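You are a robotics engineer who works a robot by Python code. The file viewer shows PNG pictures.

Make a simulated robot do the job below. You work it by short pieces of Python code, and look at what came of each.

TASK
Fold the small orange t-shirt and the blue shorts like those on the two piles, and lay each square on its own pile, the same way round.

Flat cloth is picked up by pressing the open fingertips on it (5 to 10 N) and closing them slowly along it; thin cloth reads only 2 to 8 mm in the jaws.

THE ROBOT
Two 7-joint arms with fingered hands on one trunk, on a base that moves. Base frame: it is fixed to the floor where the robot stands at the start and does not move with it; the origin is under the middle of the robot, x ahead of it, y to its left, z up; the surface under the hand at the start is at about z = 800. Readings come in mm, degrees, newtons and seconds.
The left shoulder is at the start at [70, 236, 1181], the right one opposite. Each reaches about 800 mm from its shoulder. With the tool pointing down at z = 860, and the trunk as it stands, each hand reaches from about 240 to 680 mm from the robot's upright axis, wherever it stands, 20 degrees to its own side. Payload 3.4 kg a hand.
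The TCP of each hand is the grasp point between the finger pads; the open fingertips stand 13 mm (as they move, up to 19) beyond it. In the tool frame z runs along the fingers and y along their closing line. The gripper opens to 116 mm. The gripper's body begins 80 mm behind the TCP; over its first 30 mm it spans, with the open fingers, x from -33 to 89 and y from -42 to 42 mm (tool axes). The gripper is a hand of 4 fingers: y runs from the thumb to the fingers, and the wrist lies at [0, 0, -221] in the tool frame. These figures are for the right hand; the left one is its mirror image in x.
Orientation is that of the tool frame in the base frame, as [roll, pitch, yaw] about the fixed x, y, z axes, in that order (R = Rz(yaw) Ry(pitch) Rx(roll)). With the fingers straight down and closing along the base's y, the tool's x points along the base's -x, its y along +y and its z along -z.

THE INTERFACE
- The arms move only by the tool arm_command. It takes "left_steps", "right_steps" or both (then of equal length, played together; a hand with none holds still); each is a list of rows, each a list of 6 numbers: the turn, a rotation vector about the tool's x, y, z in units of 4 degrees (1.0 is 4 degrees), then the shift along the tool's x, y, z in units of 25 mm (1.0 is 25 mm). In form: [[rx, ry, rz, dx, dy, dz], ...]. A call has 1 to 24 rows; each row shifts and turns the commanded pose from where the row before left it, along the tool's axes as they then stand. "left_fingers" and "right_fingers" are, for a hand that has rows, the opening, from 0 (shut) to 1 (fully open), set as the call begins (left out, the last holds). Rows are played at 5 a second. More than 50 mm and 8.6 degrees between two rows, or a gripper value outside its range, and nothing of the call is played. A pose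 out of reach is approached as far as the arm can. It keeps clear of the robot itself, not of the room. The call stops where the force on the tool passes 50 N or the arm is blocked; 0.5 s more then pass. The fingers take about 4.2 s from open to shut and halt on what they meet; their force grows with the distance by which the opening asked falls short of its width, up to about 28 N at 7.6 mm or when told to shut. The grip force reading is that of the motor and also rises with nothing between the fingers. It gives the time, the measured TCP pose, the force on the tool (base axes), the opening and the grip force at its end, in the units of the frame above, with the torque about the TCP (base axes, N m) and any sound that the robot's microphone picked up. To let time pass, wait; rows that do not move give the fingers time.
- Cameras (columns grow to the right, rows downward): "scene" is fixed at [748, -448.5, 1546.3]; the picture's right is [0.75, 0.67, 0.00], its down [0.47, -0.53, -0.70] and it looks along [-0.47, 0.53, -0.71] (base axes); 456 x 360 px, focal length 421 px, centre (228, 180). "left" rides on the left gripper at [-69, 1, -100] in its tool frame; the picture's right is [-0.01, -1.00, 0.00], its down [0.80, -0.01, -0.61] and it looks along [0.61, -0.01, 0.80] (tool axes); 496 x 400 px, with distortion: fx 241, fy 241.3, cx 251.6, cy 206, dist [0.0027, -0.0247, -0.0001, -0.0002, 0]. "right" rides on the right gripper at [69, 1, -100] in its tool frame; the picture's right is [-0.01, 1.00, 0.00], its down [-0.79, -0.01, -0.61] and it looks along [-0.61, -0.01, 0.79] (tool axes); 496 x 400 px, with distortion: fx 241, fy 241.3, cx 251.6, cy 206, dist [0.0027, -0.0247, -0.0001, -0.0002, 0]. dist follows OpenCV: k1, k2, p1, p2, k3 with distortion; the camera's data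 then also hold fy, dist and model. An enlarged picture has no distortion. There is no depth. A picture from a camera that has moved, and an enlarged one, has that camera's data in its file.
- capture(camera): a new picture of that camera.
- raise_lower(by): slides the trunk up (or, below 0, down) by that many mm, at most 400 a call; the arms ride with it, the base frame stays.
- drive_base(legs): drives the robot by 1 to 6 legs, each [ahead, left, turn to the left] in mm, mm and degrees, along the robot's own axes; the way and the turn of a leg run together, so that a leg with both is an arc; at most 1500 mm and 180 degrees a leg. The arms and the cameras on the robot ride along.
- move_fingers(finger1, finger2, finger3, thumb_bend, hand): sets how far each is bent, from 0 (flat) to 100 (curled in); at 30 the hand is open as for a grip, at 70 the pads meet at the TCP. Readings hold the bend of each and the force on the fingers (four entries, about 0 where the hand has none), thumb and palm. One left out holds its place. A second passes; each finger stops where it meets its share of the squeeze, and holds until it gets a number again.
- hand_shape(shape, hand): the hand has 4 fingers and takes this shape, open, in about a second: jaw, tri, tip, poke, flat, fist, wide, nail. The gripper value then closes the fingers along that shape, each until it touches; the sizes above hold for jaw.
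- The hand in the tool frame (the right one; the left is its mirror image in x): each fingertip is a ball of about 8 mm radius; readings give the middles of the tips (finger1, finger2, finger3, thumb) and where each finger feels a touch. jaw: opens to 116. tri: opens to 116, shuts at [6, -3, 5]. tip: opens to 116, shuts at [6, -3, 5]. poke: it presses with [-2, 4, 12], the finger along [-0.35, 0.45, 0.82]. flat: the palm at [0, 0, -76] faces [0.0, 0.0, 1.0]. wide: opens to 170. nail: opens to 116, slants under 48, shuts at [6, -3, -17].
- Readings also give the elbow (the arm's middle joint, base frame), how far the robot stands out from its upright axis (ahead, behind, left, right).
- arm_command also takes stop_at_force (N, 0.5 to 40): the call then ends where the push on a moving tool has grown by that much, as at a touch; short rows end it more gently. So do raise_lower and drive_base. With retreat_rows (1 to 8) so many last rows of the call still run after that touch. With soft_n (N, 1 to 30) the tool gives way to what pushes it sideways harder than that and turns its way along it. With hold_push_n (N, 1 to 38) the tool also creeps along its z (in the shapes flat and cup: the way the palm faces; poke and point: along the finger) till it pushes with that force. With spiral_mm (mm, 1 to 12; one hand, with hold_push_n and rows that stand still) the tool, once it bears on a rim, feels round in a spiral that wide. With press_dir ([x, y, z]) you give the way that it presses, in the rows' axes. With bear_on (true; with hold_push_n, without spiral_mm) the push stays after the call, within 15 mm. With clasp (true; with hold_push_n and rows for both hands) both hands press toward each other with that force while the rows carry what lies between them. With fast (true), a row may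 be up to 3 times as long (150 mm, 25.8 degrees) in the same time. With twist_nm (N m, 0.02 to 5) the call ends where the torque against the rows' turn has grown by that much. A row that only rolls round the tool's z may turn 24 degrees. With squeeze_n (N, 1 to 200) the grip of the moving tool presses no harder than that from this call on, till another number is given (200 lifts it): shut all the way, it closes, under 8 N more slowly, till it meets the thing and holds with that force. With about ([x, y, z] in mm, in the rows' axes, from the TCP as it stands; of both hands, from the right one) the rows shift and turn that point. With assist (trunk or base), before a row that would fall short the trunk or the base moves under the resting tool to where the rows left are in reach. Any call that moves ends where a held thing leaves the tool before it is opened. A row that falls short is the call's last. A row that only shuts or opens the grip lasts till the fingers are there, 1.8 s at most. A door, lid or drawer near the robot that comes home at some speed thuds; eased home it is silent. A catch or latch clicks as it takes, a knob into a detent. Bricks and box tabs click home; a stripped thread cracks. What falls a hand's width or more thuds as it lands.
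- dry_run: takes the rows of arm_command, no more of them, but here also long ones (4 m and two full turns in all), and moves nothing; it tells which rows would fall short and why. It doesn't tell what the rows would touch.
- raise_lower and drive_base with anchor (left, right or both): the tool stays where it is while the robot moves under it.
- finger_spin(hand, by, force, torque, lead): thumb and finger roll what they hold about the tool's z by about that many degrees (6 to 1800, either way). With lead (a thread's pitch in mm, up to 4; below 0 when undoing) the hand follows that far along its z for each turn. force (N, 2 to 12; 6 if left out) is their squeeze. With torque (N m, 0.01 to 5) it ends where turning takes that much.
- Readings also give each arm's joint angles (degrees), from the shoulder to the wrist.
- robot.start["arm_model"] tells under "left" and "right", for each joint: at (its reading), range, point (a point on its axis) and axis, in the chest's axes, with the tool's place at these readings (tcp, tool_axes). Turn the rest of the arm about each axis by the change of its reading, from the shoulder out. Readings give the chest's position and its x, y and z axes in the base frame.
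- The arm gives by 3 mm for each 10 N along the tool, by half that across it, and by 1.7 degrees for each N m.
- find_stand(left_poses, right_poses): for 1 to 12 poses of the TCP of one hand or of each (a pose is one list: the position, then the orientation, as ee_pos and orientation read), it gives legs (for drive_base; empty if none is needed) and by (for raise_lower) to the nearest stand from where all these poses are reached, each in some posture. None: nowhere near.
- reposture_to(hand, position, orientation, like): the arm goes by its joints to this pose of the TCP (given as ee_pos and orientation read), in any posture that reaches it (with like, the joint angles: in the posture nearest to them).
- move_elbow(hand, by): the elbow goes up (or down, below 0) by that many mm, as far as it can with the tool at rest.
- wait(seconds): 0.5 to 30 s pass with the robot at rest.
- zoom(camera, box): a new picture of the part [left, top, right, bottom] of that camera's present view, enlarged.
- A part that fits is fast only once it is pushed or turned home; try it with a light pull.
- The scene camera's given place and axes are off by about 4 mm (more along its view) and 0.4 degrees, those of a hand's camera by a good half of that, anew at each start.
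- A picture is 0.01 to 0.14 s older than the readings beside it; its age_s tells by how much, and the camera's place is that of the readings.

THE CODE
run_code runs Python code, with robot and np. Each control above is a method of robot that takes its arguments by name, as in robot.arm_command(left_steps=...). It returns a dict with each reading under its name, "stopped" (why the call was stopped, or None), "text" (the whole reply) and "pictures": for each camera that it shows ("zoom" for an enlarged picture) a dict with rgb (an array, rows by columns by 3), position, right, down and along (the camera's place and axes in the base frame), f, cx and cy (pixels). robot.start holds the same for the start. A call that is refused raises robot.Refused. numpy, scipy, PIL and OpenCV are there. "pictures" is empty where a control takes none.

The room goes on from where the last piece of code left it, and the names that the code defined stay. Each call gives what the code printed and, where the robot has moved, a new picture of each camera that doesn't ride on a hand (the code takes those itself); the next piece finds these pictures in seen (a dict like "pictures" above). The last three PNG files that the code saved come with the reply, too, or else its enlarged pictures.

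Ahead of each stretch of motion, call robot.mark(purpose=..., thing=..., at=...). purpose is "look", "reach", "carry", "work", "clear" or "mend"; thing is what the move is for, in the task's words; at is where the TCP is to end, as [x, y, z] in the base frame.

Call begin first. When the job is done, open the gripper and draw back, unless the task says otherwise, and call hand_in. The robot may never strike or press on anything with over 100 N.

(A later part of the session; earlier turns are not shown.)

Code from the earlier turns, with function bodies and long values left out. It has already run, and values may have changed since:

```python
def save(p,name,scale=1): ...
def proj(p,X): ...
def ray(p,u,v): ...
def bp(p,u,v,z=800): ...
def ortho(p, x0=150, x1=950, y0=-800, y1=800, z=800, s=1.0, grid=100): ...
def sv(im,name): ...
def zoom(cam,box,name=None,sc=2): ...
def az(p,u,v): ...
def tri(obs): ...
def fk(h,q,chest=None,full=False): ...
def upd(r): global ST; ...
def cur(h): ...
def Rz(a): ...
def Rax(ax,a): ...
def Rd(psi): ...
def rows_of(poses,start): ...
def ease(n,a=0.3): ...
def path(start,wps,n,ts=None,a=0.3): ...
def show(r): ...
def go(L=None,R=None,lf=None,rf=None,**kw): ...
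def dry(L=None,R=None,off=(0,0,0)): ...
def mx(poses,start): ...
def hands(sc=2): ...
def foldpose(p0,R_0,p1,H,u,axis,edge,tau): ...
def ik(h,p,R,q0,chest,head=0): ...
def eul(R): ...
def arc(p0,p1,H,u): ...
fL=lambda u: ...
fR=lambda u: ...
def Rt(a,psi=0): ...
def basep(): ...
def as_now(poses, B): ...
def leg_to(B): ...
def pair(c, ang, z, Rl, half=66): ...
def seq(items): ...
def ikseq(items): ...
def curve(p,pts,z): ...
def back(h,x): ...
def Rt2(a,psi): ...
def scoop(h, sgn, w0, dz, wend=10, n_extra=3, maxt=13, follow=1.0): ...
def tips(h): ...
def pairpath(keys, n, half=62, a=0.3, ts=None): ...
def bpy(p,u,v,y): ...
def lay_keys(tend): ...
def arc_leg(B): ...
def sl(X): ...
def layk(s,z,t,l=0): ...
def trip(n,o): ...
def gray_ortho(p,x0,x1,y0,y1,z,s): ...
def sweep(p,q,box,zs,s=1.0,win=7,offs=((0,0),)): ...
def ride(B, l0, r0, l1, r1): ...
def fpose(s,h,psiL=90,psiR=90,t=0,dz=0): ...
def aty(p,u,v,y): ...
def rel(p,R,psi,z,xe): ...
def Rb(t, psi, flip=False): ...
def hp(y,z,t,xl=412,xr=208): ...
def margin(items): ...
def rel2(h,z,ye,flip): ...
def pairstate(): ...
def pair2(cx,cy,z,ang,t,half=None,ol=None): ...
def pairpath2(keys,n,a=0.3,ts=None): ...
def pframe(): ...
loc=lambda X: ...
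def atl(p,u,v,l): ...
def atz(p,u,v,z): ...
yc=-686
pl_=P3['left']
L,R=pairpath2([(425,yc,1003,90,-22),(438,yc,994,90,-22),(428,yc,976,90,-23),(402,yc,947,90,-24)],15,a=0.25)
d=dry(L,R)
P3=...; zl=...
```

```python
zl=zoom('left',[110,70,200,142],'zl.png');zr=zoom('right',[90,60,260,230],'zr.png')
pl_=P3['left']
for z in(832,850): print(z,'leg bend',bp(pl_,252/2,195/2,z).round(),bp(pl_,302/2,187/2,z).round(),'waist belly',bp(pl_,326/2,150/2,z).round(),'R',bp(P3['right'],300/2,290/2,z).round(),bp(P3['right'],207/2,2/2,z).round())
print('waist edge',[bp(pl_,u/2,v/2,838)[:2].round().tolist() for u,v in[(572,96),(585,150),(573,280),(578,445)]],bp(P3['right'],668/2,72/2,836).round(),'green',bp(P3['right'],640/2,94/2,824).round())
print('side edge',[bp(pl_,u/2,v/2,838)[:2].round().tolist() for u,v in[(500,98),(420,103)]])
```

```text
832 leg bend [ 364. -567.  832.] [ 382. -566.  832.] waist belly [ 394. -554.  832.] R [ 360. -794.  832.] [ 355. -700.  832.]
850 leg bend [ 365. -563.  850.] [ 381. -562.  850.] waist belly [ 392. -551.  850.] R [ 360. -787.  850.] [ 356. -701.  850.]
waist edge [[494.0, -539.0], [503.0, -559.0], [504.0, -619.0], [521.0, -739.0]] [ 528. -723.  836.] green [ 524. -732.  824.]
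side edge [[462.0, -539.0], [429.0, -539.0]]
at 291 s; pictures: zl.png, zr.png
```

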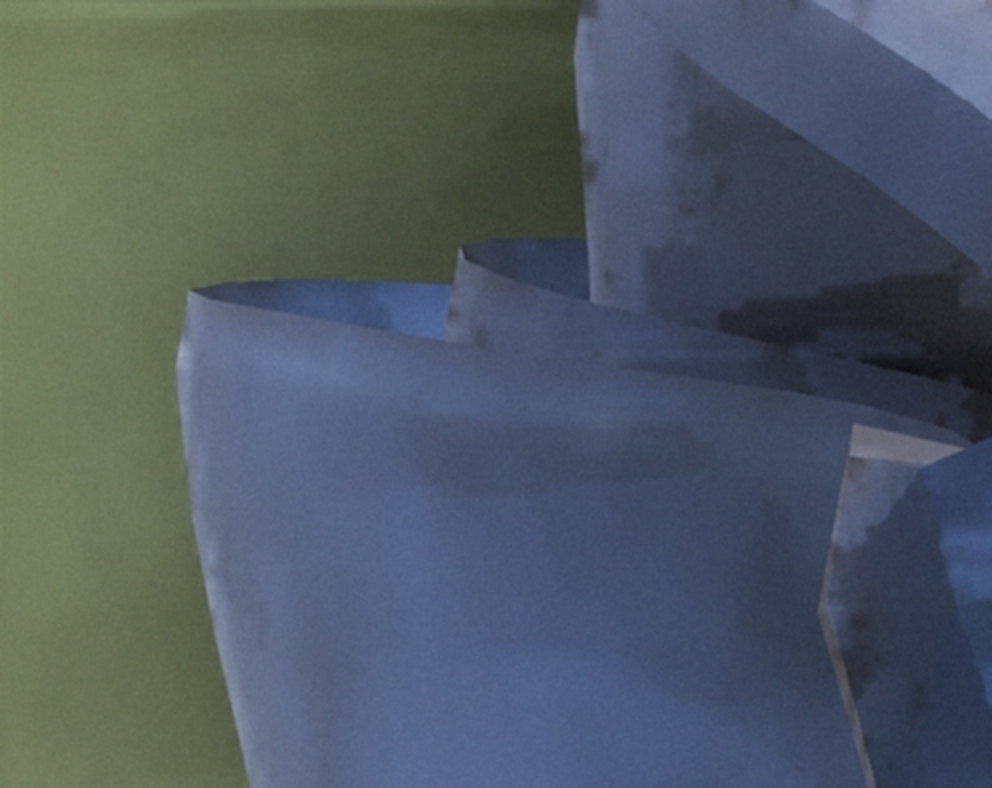

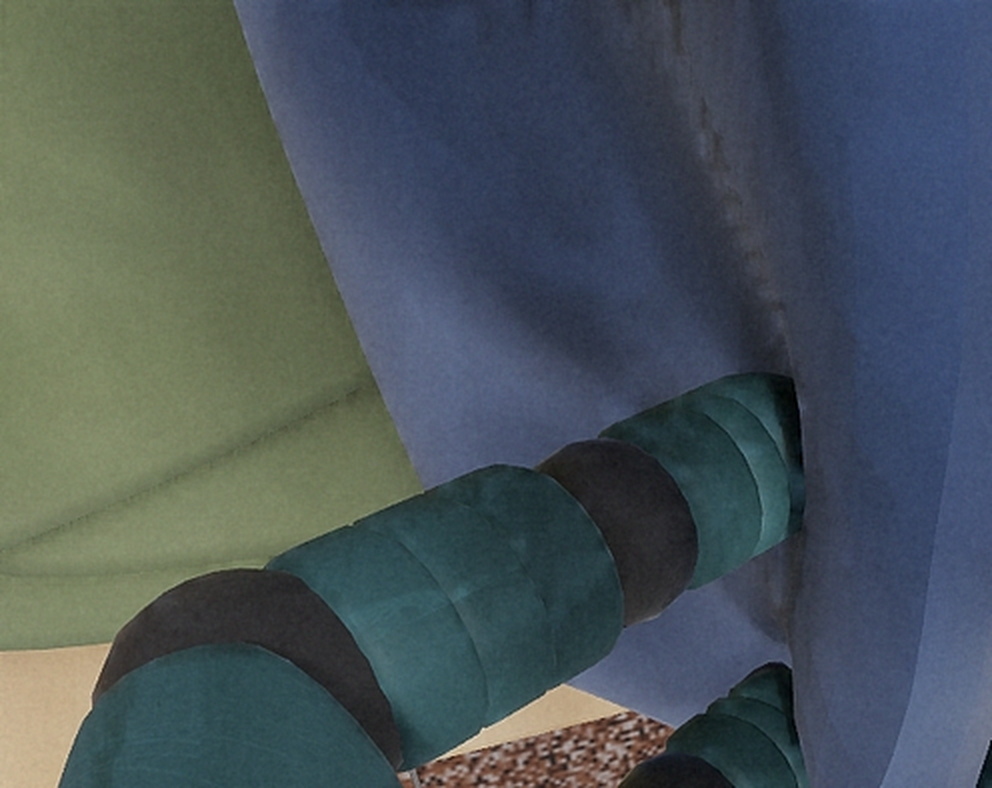

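```python
robot.mark(purpose='mend',thing='blue shorts: leg hems lying short',at=[485,-782,1034])
L,R=pairpath2([(432,yc,978,89,-21),(462,yc,1010,88,-17),(486,yc,1034,87,-13)],11,a=0.3)
d=dry(L,R)
if 'every row' in d['text']:
    r=go(L,R)
    P3=hands();zl=zoom('left',[150,30,310,160],'zl.png')
```

```text
every row is in reach
t 294.2 stopped None base [-29.8, -461.8, -11.0] chest [-25.7, -462.3, 1235.6]
  left [501.9, -591.7, 1036.6] [-166.8, 0.0, -92.8] F [-0.5, -1.9, -1.1] w 8.0 gf 28.2 q [99.7, 4.7, -99.9, 71.7, -90.8, 80.8, 75.4]
  right [480.9, -781.7, 1034.7] [166.6, 0.1, 86.7] F [0.5, 1.2, -1.8] w 13.9 gf 27.9 q [89.8, 47.9, -86.9, 93.5, -98.4, 82.3, -141.9]
   > left joints allow a turn about the tool's z of: [240.0, -100.0]
   > right joints allow a turn about the tool's z of: [310.0, -30.0]
at 294 s; pictures: scene, left.png, right.png, zl.png
```

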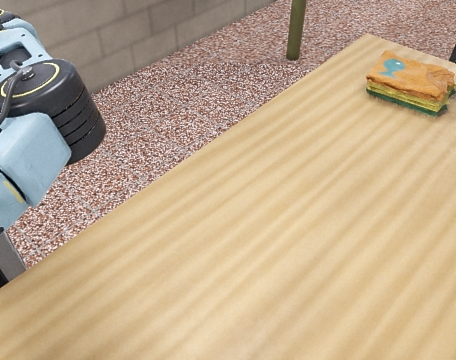

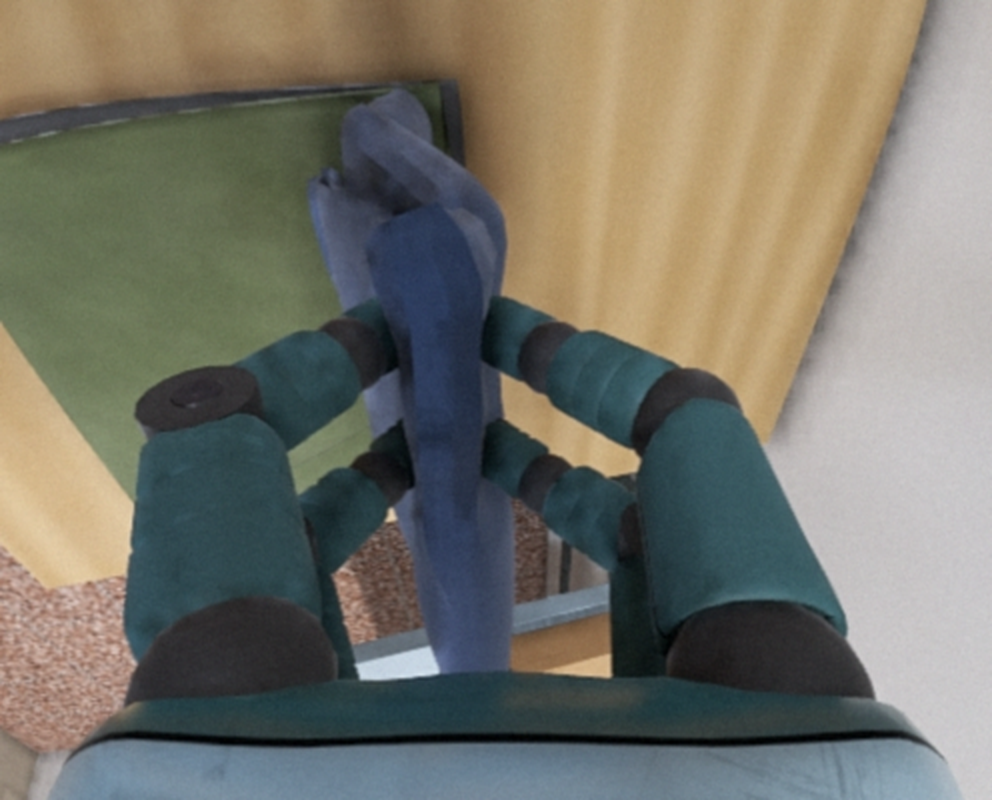

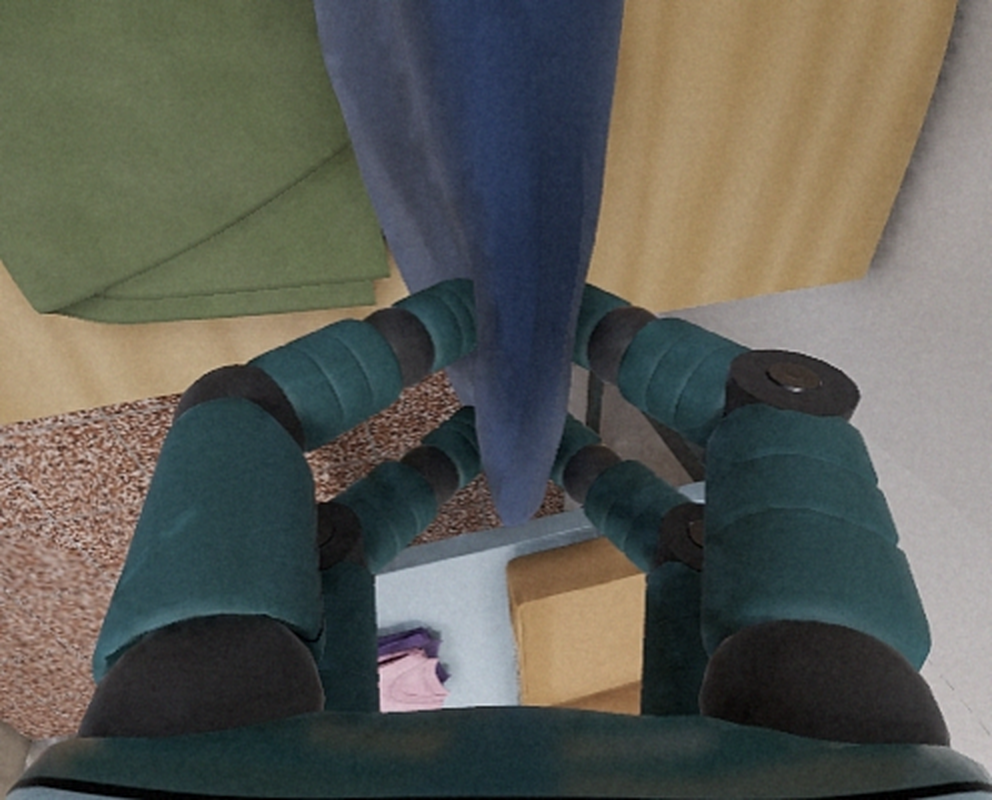

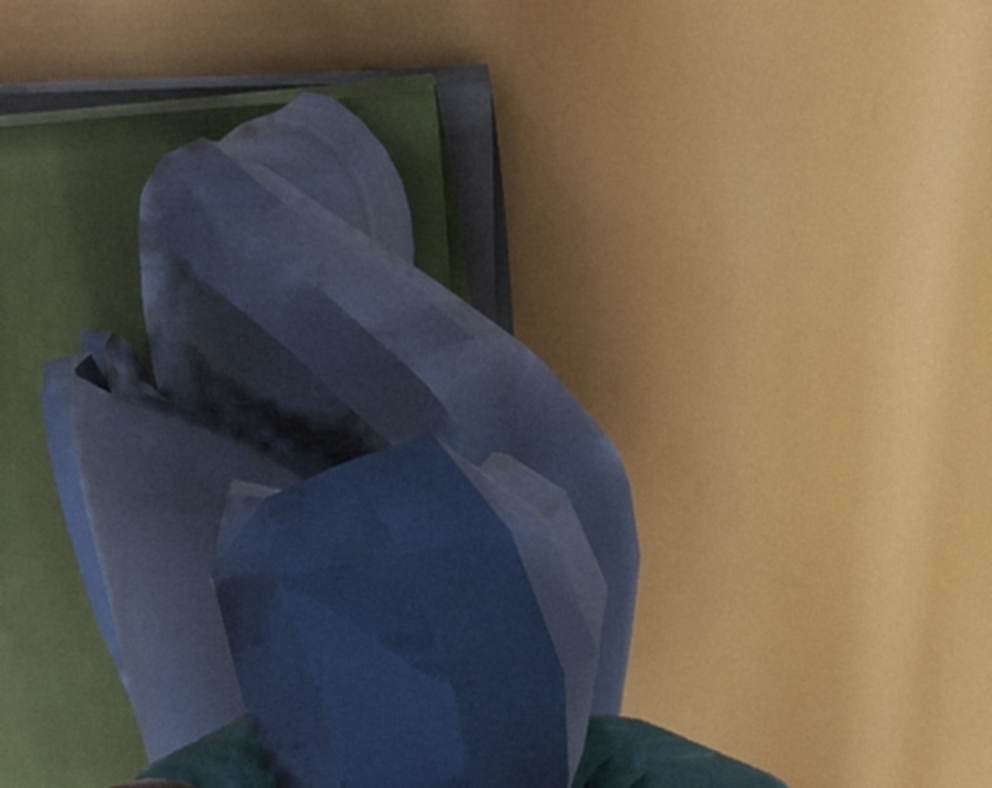

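```python
for z in(830,845,860): print(z,'waist tip',bp(zl,308/2,93/2,z).round(),bp(zl,412/2,235/2,z).round(),'belly',bp(zl,140/2,200/2,z+20).round(),'hem',bp(zl,45/2,365/2,z+15).round(),bp(zl,95/2,332/2,z+15).round(),'R leg',bp(P3['right'],390/2,245/2,z+15).round(),bp(P3['right'],315/2,2/2,z+15).round())
print('green',bp(zl,435/2,75/2,826).round(),'grey',bp(zl,487/2,65/2,812).round())
```

```text
830 waist tip [ 497. -540.  830.] [ 512. -563.  830.] belly [ 466. -552.  850.] hem [ 444. -576.  845.] [ 454. -571.  845.] R leg [ 457. -803.  845.] [ 447. -693.  845.]
845 waist tip [ 496. -539.  845.] [ 510. -561.  845.] belly [ 467. -550.  865.] hem [ 446. -573.  860.] [ 455. -569.  860.] R leg [ 458. -799.  860.] [ 447. -694.  860.]
860 waist tip [ 495. -538.  860.] [ 509. -559.  860.] belly [ 468. -549.  880.] hem [ 448. -570.  875.] [ 457. -566.  875.] R leg [ 458. -794.  875.] [ 448. -695.  875.]
green [ 519. -539.  826.] grey [ 531. -539.  812.]
at 294 s; pictures: none, as the robot has not moved
```

```python
robot.mark(purpose='carry',thing='blue shorts onto their pile',at=[305,-782,856])
K=[(497,yc,1048,87,-13),(509,yc,1046,87,-13),(503,yc,1032,87,-14),(480,yc,1017,87,-17),(455,yc,1002,87,-20),(430,yc,984,87,-22),(398,yc,952,87,-23)]
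L,R=pairpath2(K,22,a=0.15,ts=[0,.14,.25,.37,.52,.66,.8,1])
d=dry(L,R)
if 'every row' in d['text']:
    r=go(L,R)
    P3=hands();zl=zoom('left',[140,30,320,175],'zl.png')
```

```text
every row is in reach
t 299.1 stopped None base [-29.8, -461.8, -11.0] chest [-26.6, -462.4, 1235.1]
  left [413.2, -590.3, 956.3] [-157.3, 0.2, -93.2] F [-0.9, -2.4, -0.2] w 8.0 gf 27.6 q [98.0, 4.6, -110.2, 97.2, -107.6, 74.6, 105.1]
  right [392.3, -781.1, 952.5] [157.6, -0.2, 87.5] F [1.3, 2.7, 0.3] w 13.8 gf 27.5 q [79.3, 67.7, -93.1, 122.7, -118.4, 66.6, -127.5]
   > left joints allow a turn about the tool's z of: [280.0, -70.0]
   > right joints allow a turn about the tool's z of: [300.0, -50.0]
at 300 s; pictures: scene, left.png, right.png, zl.png
```

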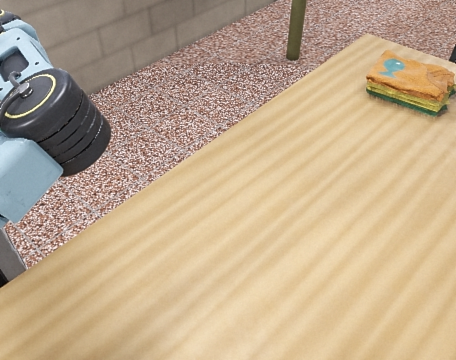

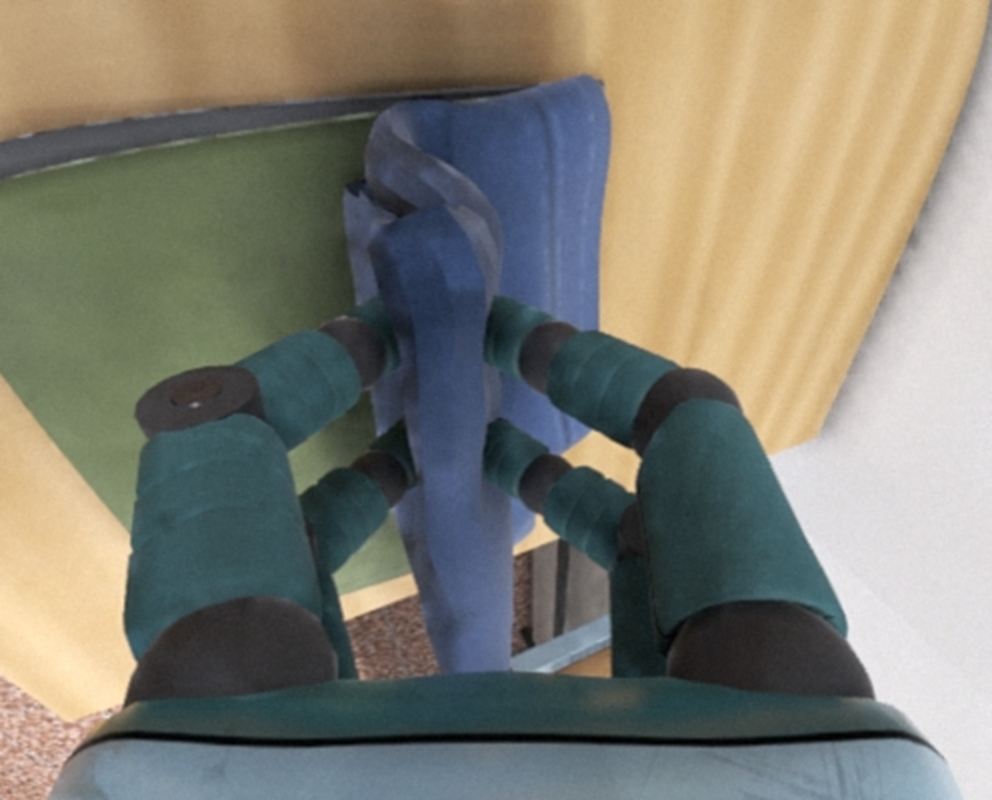

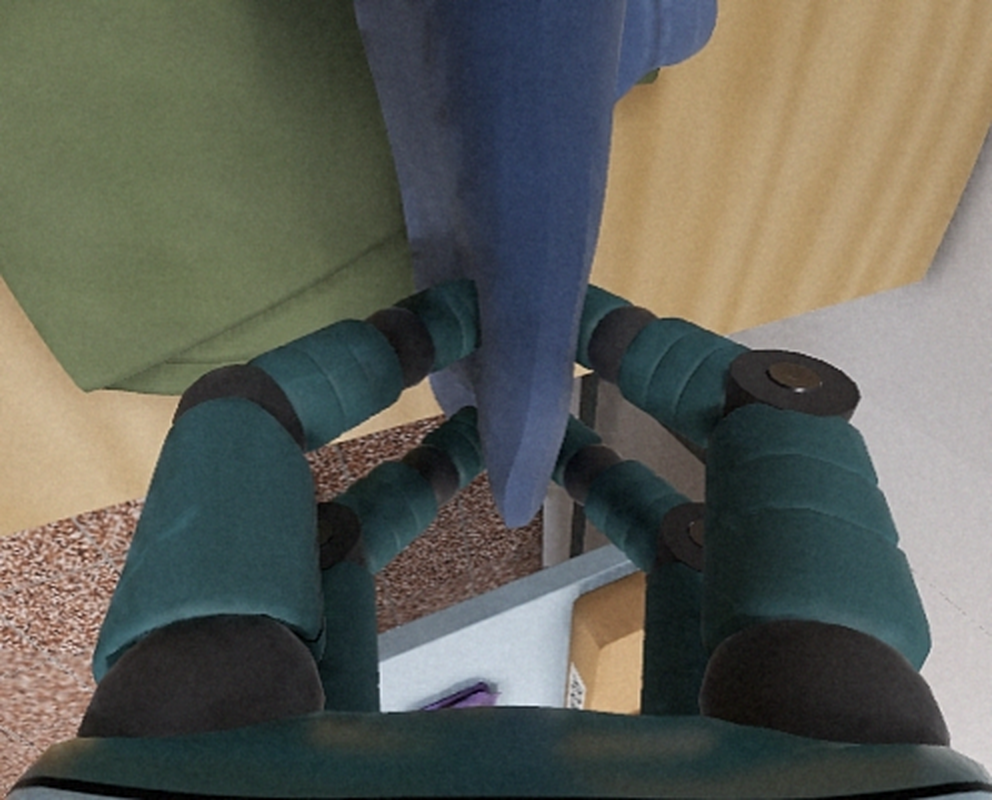

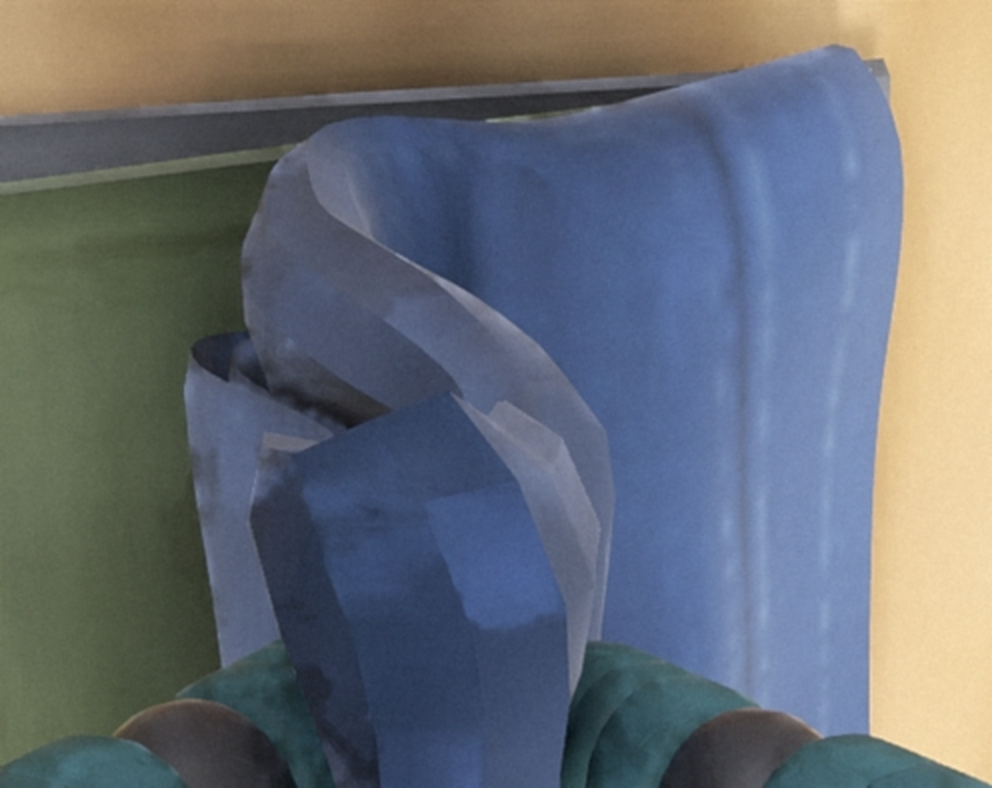

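```python
pl_=P3['left'];pr_=P3['right']
print('waist edge',[bp(pl_,u/2,v/2,838)[:2].round().tolist() for u,v in[(586,76),(610,130),(600,280),(590,432)]],bp(pr_,705/2,50/2,830).round(),bp(pr_,718/2,5/2,830).round())
print('side edge',[bp(pl_,u/2,v/2,840)[:2].round().tolist() for u,v in[(540,87),(470,101),(410,100)]])
print('bellies',bp(pl_,366/2,155/2,852).round(),bp(pl_,344/2,195/2,848).round(),bp(pr_,412/2,260/2,848).round(),bp(pr_,356/2,2/2,848).round())
print('hem corner?',bp(pl_,532/2,535/2,830).round())
print('green',bp(pr_,657/2,82/2,824).round(),bp(pr_,82/2,390/2,826).round(),bp(pl_,2/2,179/2,828).round())
```

```text
waist edge [[503.0, -535.0], [517.0, -556.0], [519.0, -627.0], [521.0, -737.0]] [ 546. -720.  830.] [ 550. -704.  830.]
side edge [[481.0, -537.0], [451.0, -540.0], [427.0, -538.0]]
bellies [ 406. -552.  852.] [ 396. -565.  848.] [ 394. -783.  848.] [ 390. -699.  848.]
hem corner? [ 480. -837.  830.]
green [ 526. -731.  824.] [ 251. -818.  826.] [ 288. -546.  828.]
at 300 s; pictures: none, as the robot has not moved
```

```python
K=[(365,yc-1,917,87.5,-23),(334,yc-1.5,887,88,-23),(311,yc-2,865,88,-22)]
L,R=pairpath2(K,11,a=0.3)
d=dry(L,R)
if 'every row' in d['text']:
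    r=go(L,R)
    P3=hands()
    pl_=P3['left'];sv(np.hstack([ortho(P3['left'],200,580,-880,-490,z=840,s=1.3,grid=50),ortho(P3['right'],200,580,-880,-490,z=838,s=1.3,grid=50)]),'z1.png')
```

```text
every row is in reach
t 302.3 stopped None base [-29.8, -461.8, -11.0] chest [-27.2, -462.2, 1235.8]
  left [325.6, -592.9, 870.0] [-157.6, -0.1, -92.2] F [-0.6, -1.5, 1.5] w 8.0 gf 27.9 q [88.2, -3.8, -117.5, 101.1, -118.7, 74.7, 123.6]
  right [308.3, -783.0, 863.8] [157.5, 0.0, 87.7] F [1.9, 2.5, 0.9] w 13.9 gf 27.9 q [68.0, 76.3, -103.7, 131.4, -140.3, 56.1, -117.0]
   > left joints allow a turn about the tool's z of: [270.0, -80.0]
   > right joints allow a turn about the tool's z of: [290.0, -60.0]
at 302 s; pictures: scene, left.png, right.png, z1.png
```

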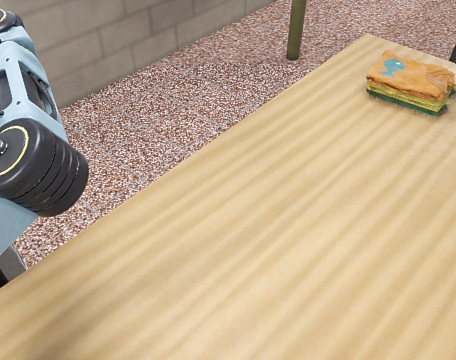

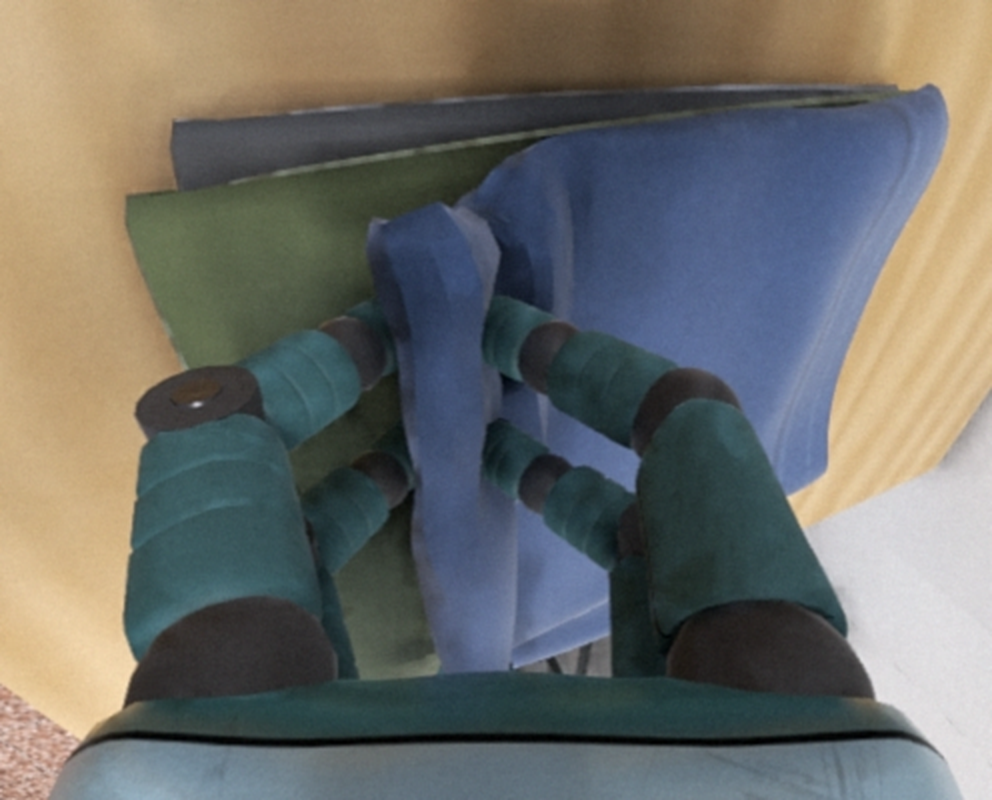

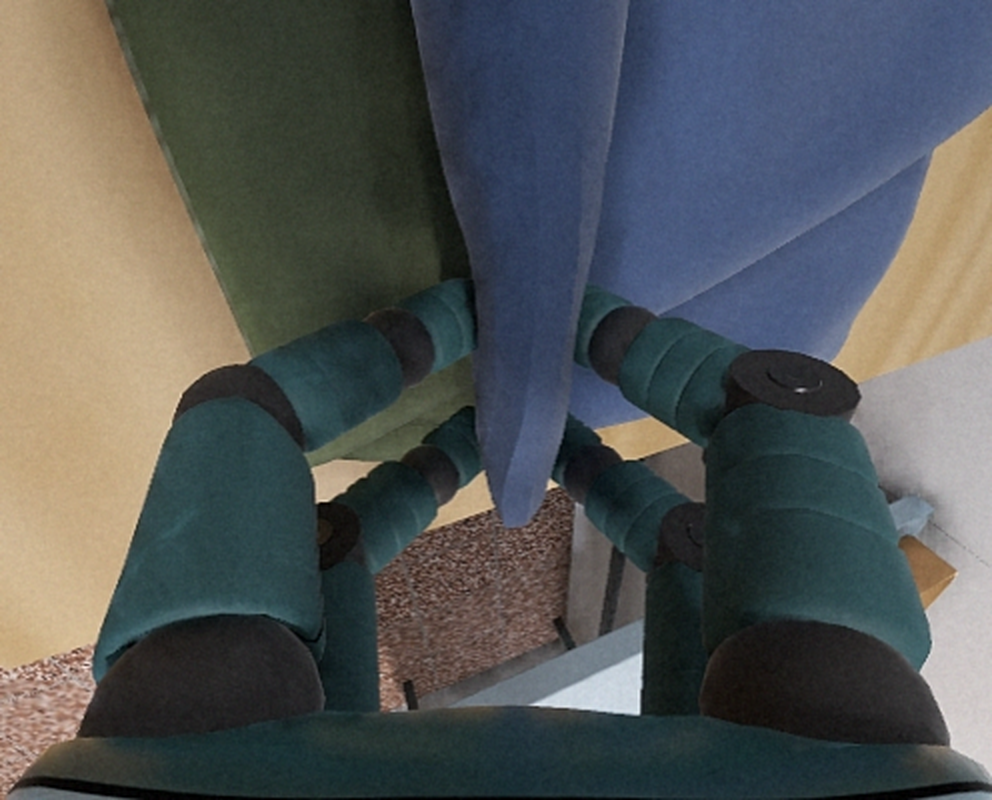

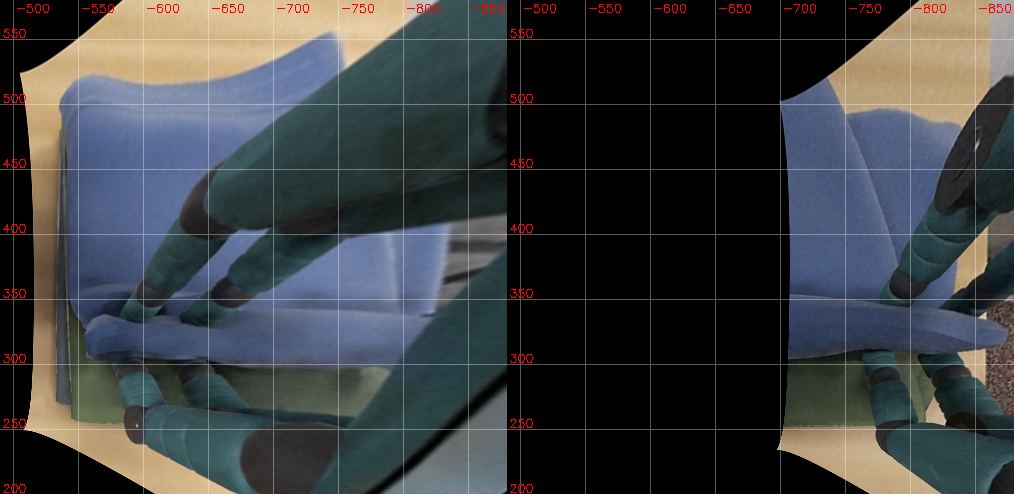

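```python
robot.mark(purpose='clear',thing='blue shorts',at=[245,-785,985])
K=[(305,yc-2,866,88,-18),(289,yc-2,872,88.5,-9),(264,yc-2,878,89,0),(246,yc-2,889,89.5,3),(246,yc-2,935,90,2),(262,yc-2,985,90,-4)]
L,R=pairpath2(K,22,a=0.12,ts=[0,.14,.32,.5,.62,.8,1])
print(mx(L,cur('left')),mx(R,cur('right')))
d=dry(L,R)
if 'every row' in d['text']:
    r=go(L,R,lf=48/116,rf=48/116)
    P3=hands()
```

```text
(np.float64(2.8), np.float64(14.6)) (np.float64(2.8), np.float64(14.5))
every row is in reach
t 307.2 stopped None base [-29.8, -461.8, -11.0] chest [-27.4, -462.3, 1235.3]
  left [273.6, -593.0, 984.3] [-176.1, 0.1, -89.7] F [-0.7, 0.0, 0.2] w 48.6 gf 0.1 q [95.5, 3.3, -99.1, 106.8, -90.9, 81.7, 114.6]
  right [261.7, -783.9, 985.0] [176.4, -0.1, 89.9] F [-0.5, 0.8, -0.4] w 46.9 gf 0.1 q [82.9, 80.8, -89.1, 137.4, -97.9, 84.2, -133.9]
   > left joints allow a turn about the tool's z of: [280.0, -50.0]
   > right joints allow a turn about the tool's z of: [300.0, -30.0]
at 307 s; pictures: scene, left.png, right.png
```

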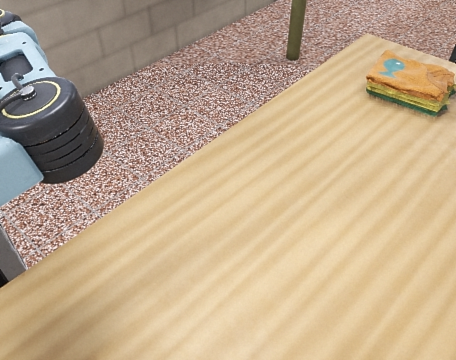

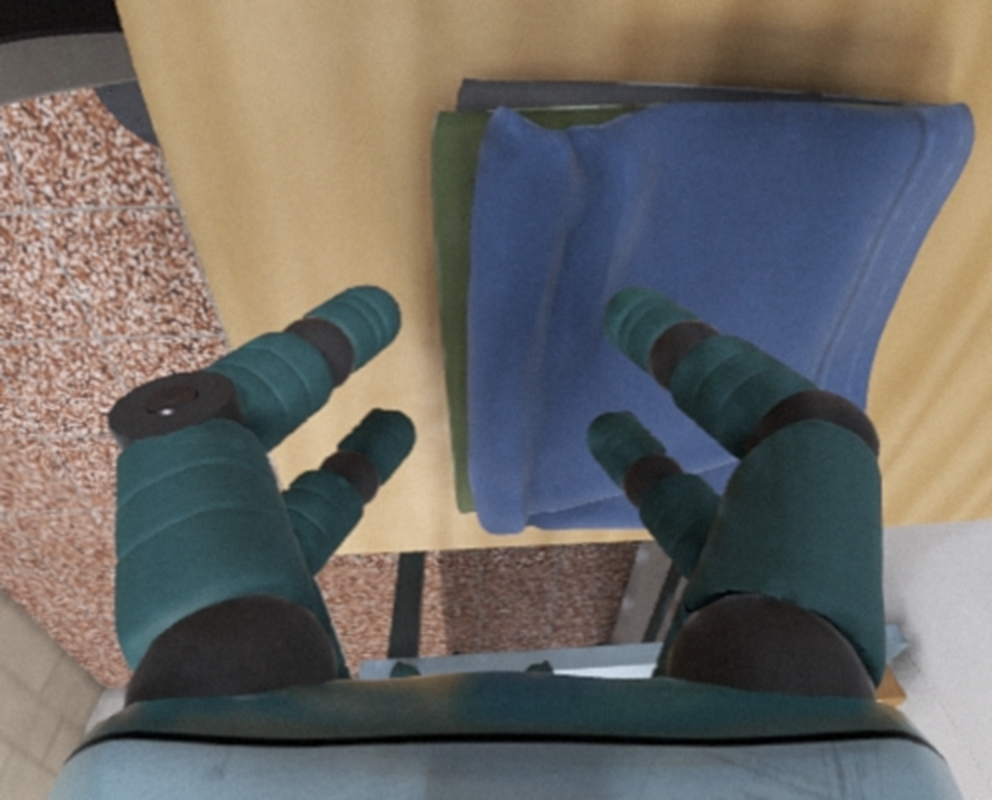

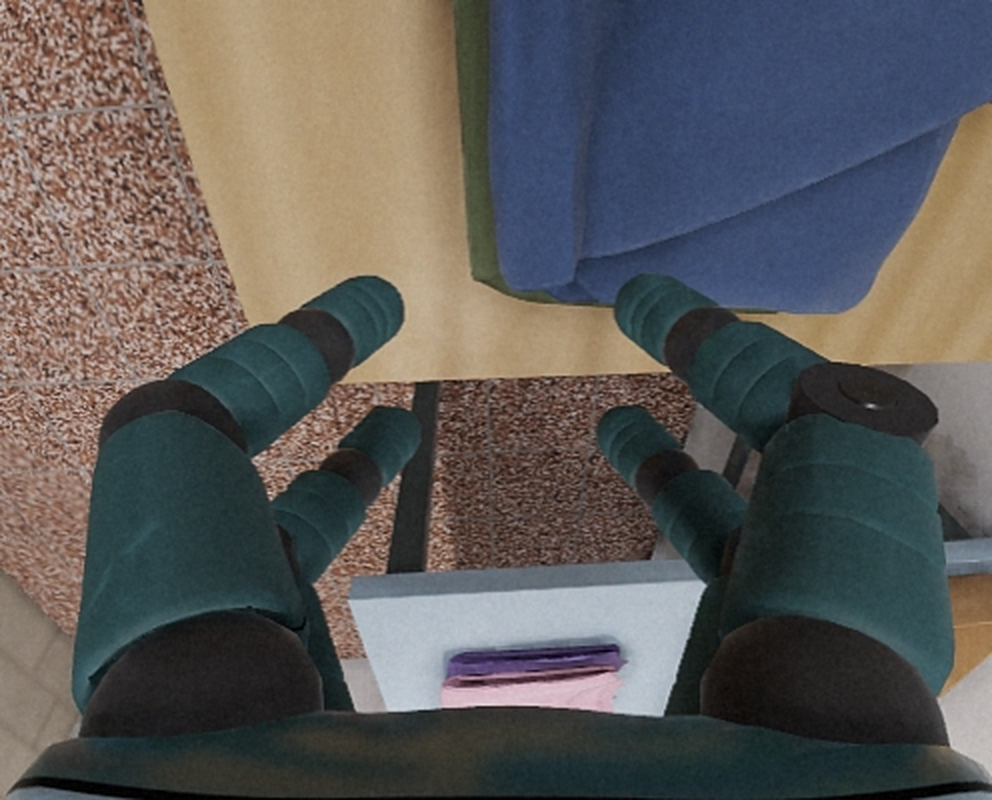

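```python
zl=zoom('left',[205,30,350,145],'zl.png');zr=zoom('right',[220,50,360,165],'zr.png')
pl_=P3['left'];pr_=P3['right']
print('fold right end',tri([(pl_,490/2,533/2),(pr_,512/2,289/2)]))
print('groove right end',tri([(pl_,526/2,528/2),(pr_,578/2,281/2)]))
for z in(842,852):
    print(z,'fold',[bp(pl_,u/2,v/2,z)[:2].round().tolist() for u,v in[(499,107),(478,160),(470,300),(470,470)]],[bp(pr_,u/2,v/2,z)[:2].round().tolist() for u,v in[(491,2),(495,200),(505,280)]])
print('waist',[bp(pl_,u/2,v/2,840)[:2].round().tolist() for u,v in[(960,103),(974,135),(905,290),(868,385)]])
print('side',[bp(pl_,u/2,v/2,840)[:2].round().tolist() for u,v in[(900,105),(780,101),(660,103),(570,129)]])
print('green',bp(pl_,438/2,112/2,828).round(),bp(pr_,472/2,277/2,826).round(),'grey',bp(pl_,464/2,80/2,815).round())
sv(np.hstack([ortho(pl_,200,580,-880,-490,z=840,s=1.3,grid=50),ortho(pr_,200,580,-880,-490,z=836,s=1.3,grid=50)]),'z1.png')
```

```text
fold right end (array([ 275.1, -814.6,  852. ]), [array([-0.6, -0. ]), array([0.9, 0. ])])
groove right end (array([ 305.3, -810.7,  853. ]), [array([1.6, 0.3]), array([-2.4, -0.3])])
842 fold [[282.0, -544.0], [272.0, -565.0], [267.0, -633.0], [263.0, -758.0]] [[267.0, -701.0], [267.0, -774.0], [271.0, -814.0]]
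852 fold [[281.0, -544.0], [272.0, -563.0], [267.0, -628.0], [263.0, -749.0]] [[266.0, -701.0], [266.0, -771.0], [271.0, -810.0]]
waist [[499.0, -536.0], [515.0, -549.0], [517.0, -631.0], [527.0, -698.0]]
side [[468.0, -539.0], [408.0, -540.0], [353.0, -542.0], [314.0, -553.0]]
green [ 255. -548.  828.] [ 254. -818.  826.] grey [ 267. -536.  815.]
at 307 s; pictures: zl.png, zr.png, z1.png
```

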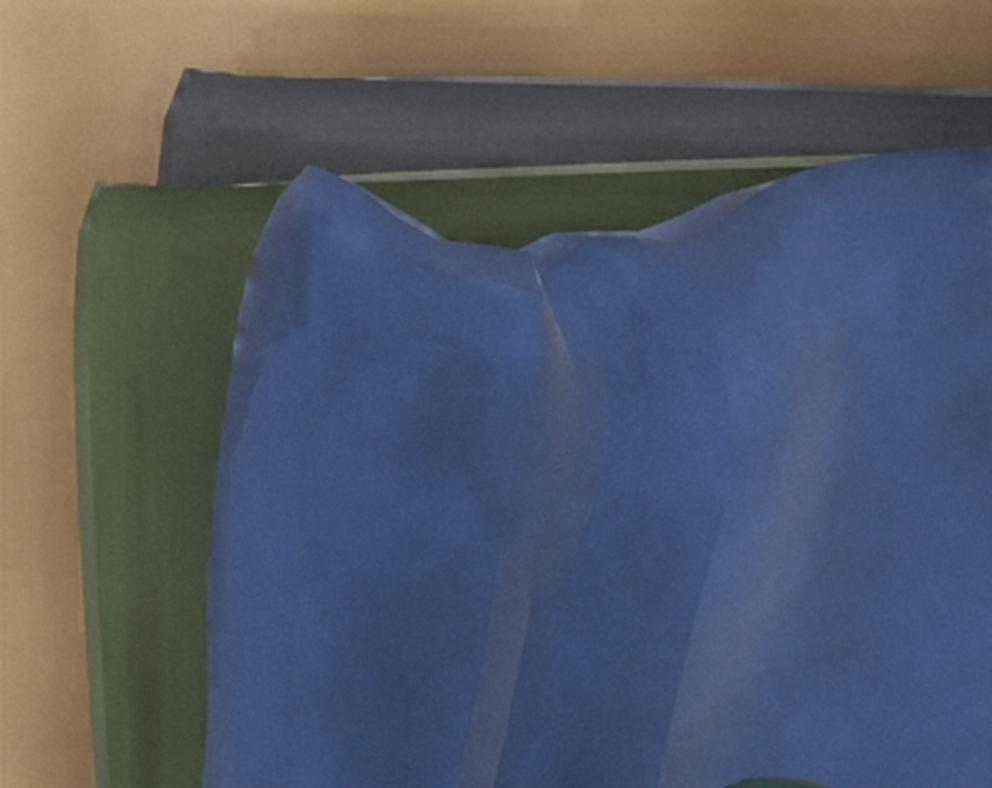

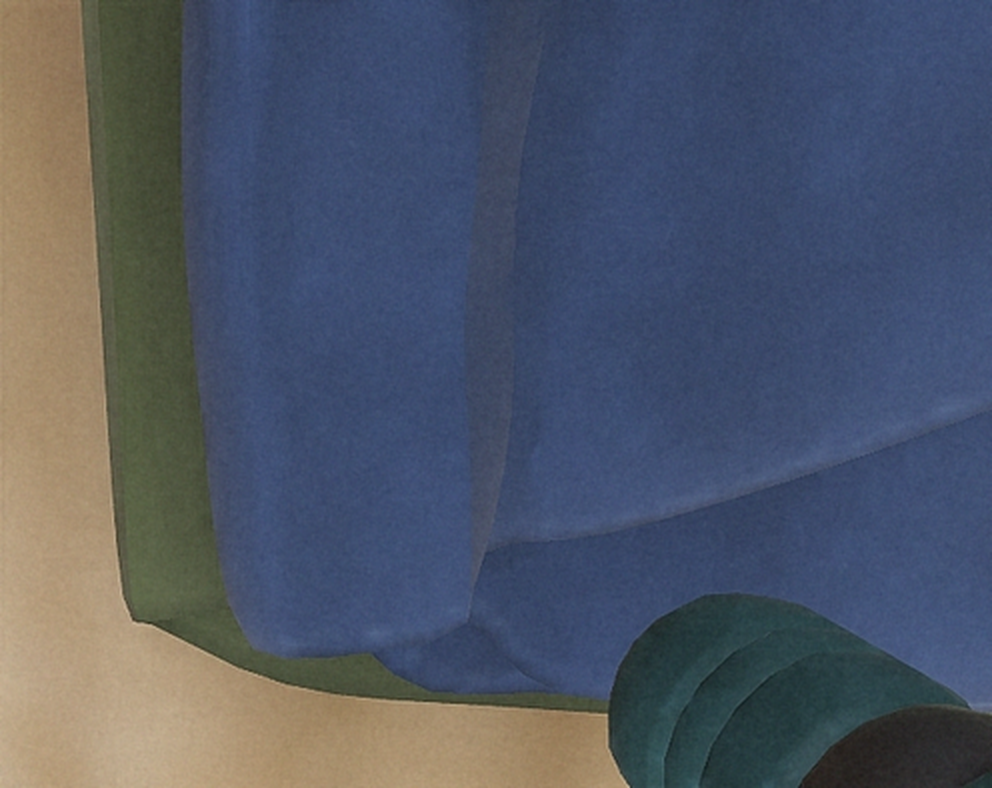

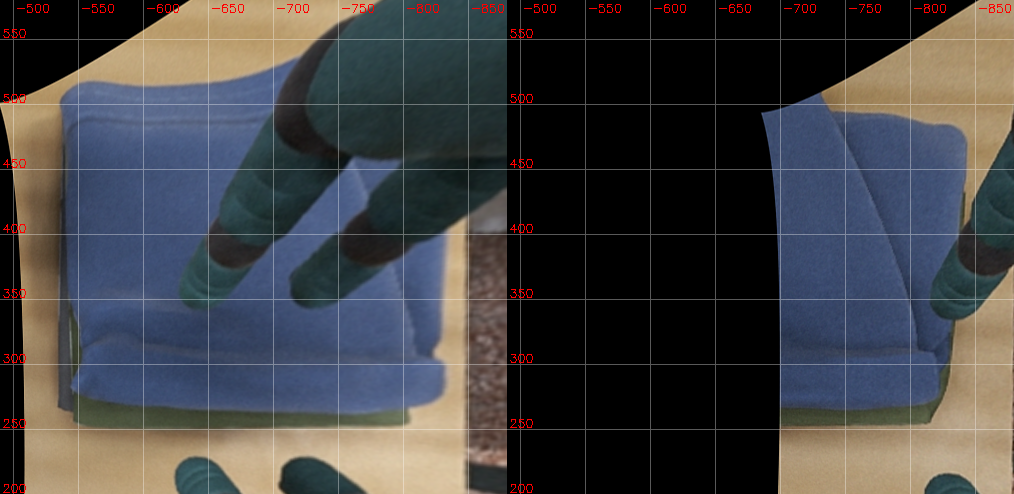

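```python
robot.mark(purpose='clear',thing='blue shorts',at=[310,-750,1085])
OL=0
L,R=pairpath2([(315,-650,1085,90,-14)],12,a=0.3)
d=dry(L,R)
if 'every row' in d['text']:
    r=go(L,R,lf=1,rf=1)
    P3=hands()
    sv(np.hstack([ortho(P3['left'],200,600,-900,-490,z=838,s=1.2,grid=50),ortho(P3['right'],200,600,-900,-490,z=836,s=1.2,grid=50)]),'z1.png')
```

```text
every row is in reach
t 310.2 stopped None base [-29.8, -461.8, -11.0] chest [-27.1, -462.0, 1237.7]
  left [315.3, -554.5, 1085.5] [-166.0, 0.2, -90.1] F [-0.7, -0.8, -0.1] w 115.3 gf 0.0 q [107.0, 12.3, -91.3, 114.1, -86.9, 90.9, 112.2]
  right [314.9, -745.6, 1084.8] [165.7, -0.1, 90.3] F [0.7, 1.2, 0.0] w 115.8 gf 0.1 q [94.0, 70.7, -80.3, 135.3, -91.1, 89.9, -126.6]
   > left joints allow a turn about the tool's z of: [280.0, -60.0]
   > right joints allow a turn about the tool's z of: [290.0, -40.0]
at 310 s; pictures: scene, left.png, right.png, z1.png
```

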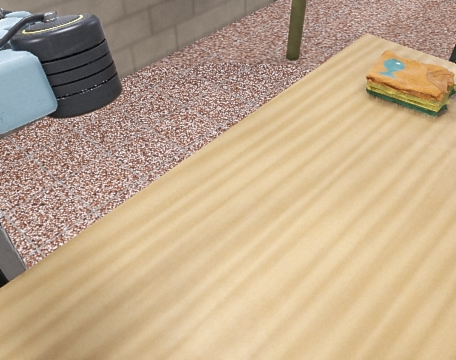

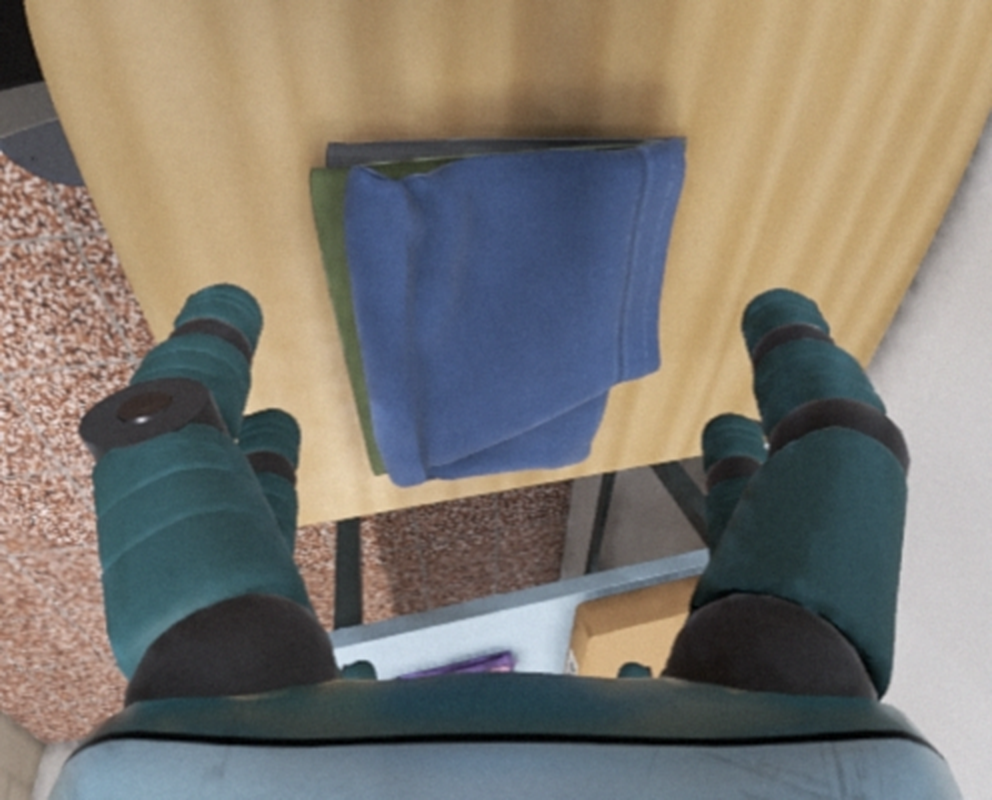

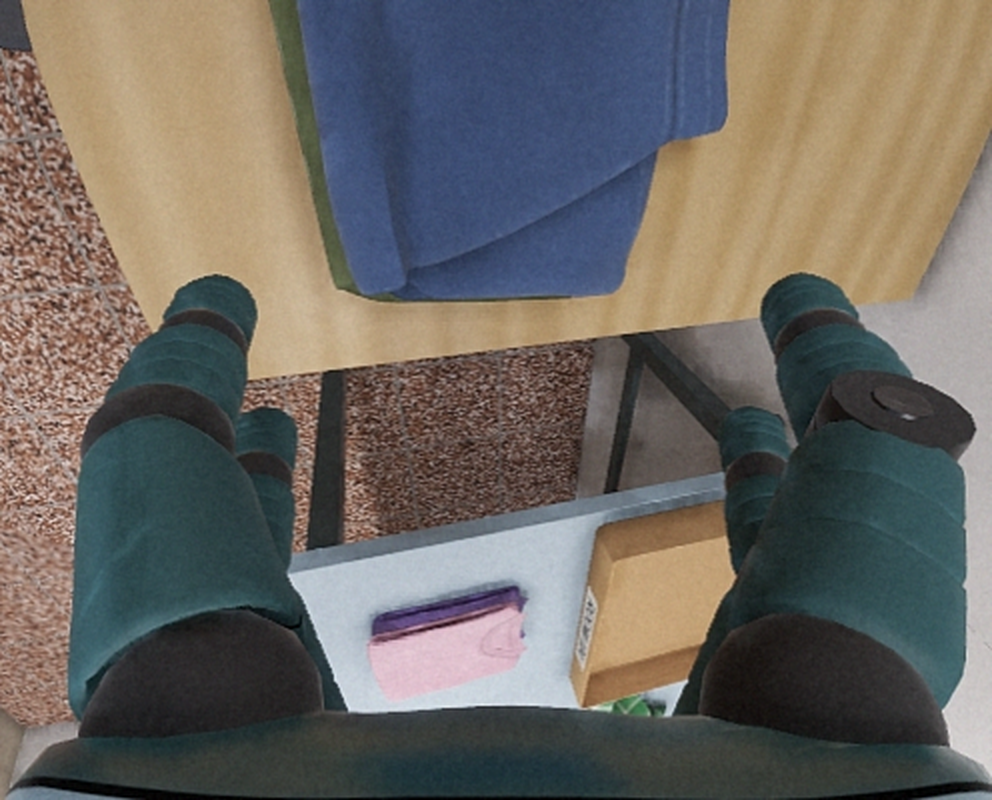

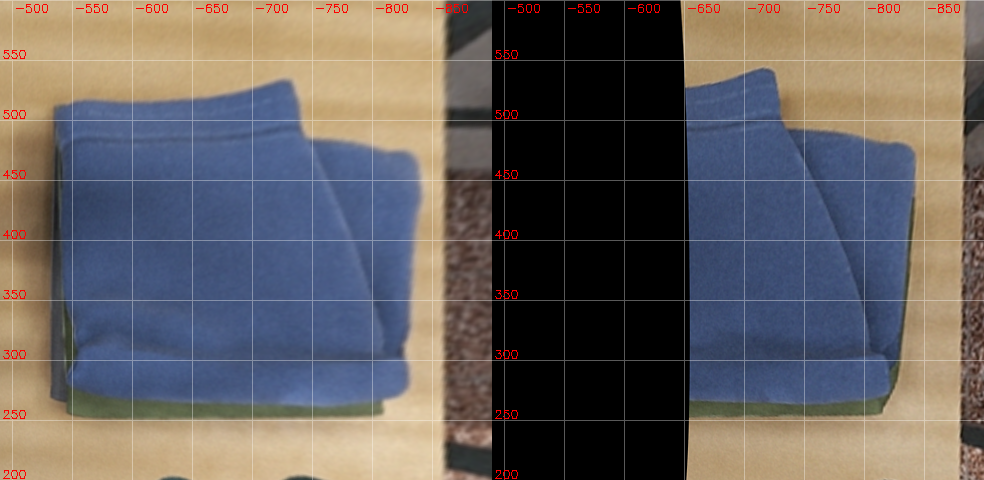

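```python
pl_=P3['left'];pr_=P3['right']
print('waist side corner',tri([(pl_,659/2,371/2),(pr_,723/2,129/2)]))
print('hem corner',tri([(pl_,585/2,460/2),(pr_,617/2,290/2)]))
print('fold end',tri([(pl_,400/2,486/2),(pr_,366/2,293/2)]))
print('waist fold corner',bp(pl_,685/2,139/2,838).round(),'green near',bp(pl_,311/2,169/2,828).round(),'grey near',bp(pl_,329/2,143/2,815).round())
zl=zoom('left',[140,55,360,255],'zl.png');zs=zoom('scene',[356,35,456,125],'z3.png')
```

```text
waist side corner (array([ 523.7, -721.2,  856.8]), [array([1.5, 0.3]), array([-2.1, -0.2])])
hem corner (array([ 473.3, -839.3,  835.8]), [array([1.2, 0.2]), array([-1.5, -0.2])])
fold end (array([ 276. , -813. ,  852.9]), [array([-0.2,  0. ]), array([ 0.3, -0. ])])
waist fold corner [ 511. -536.  838.] green near [ 255. -548.  828.] grey near [ 268. -535.  815.]
at 310 s; pictures: zl.png, z3.png
```

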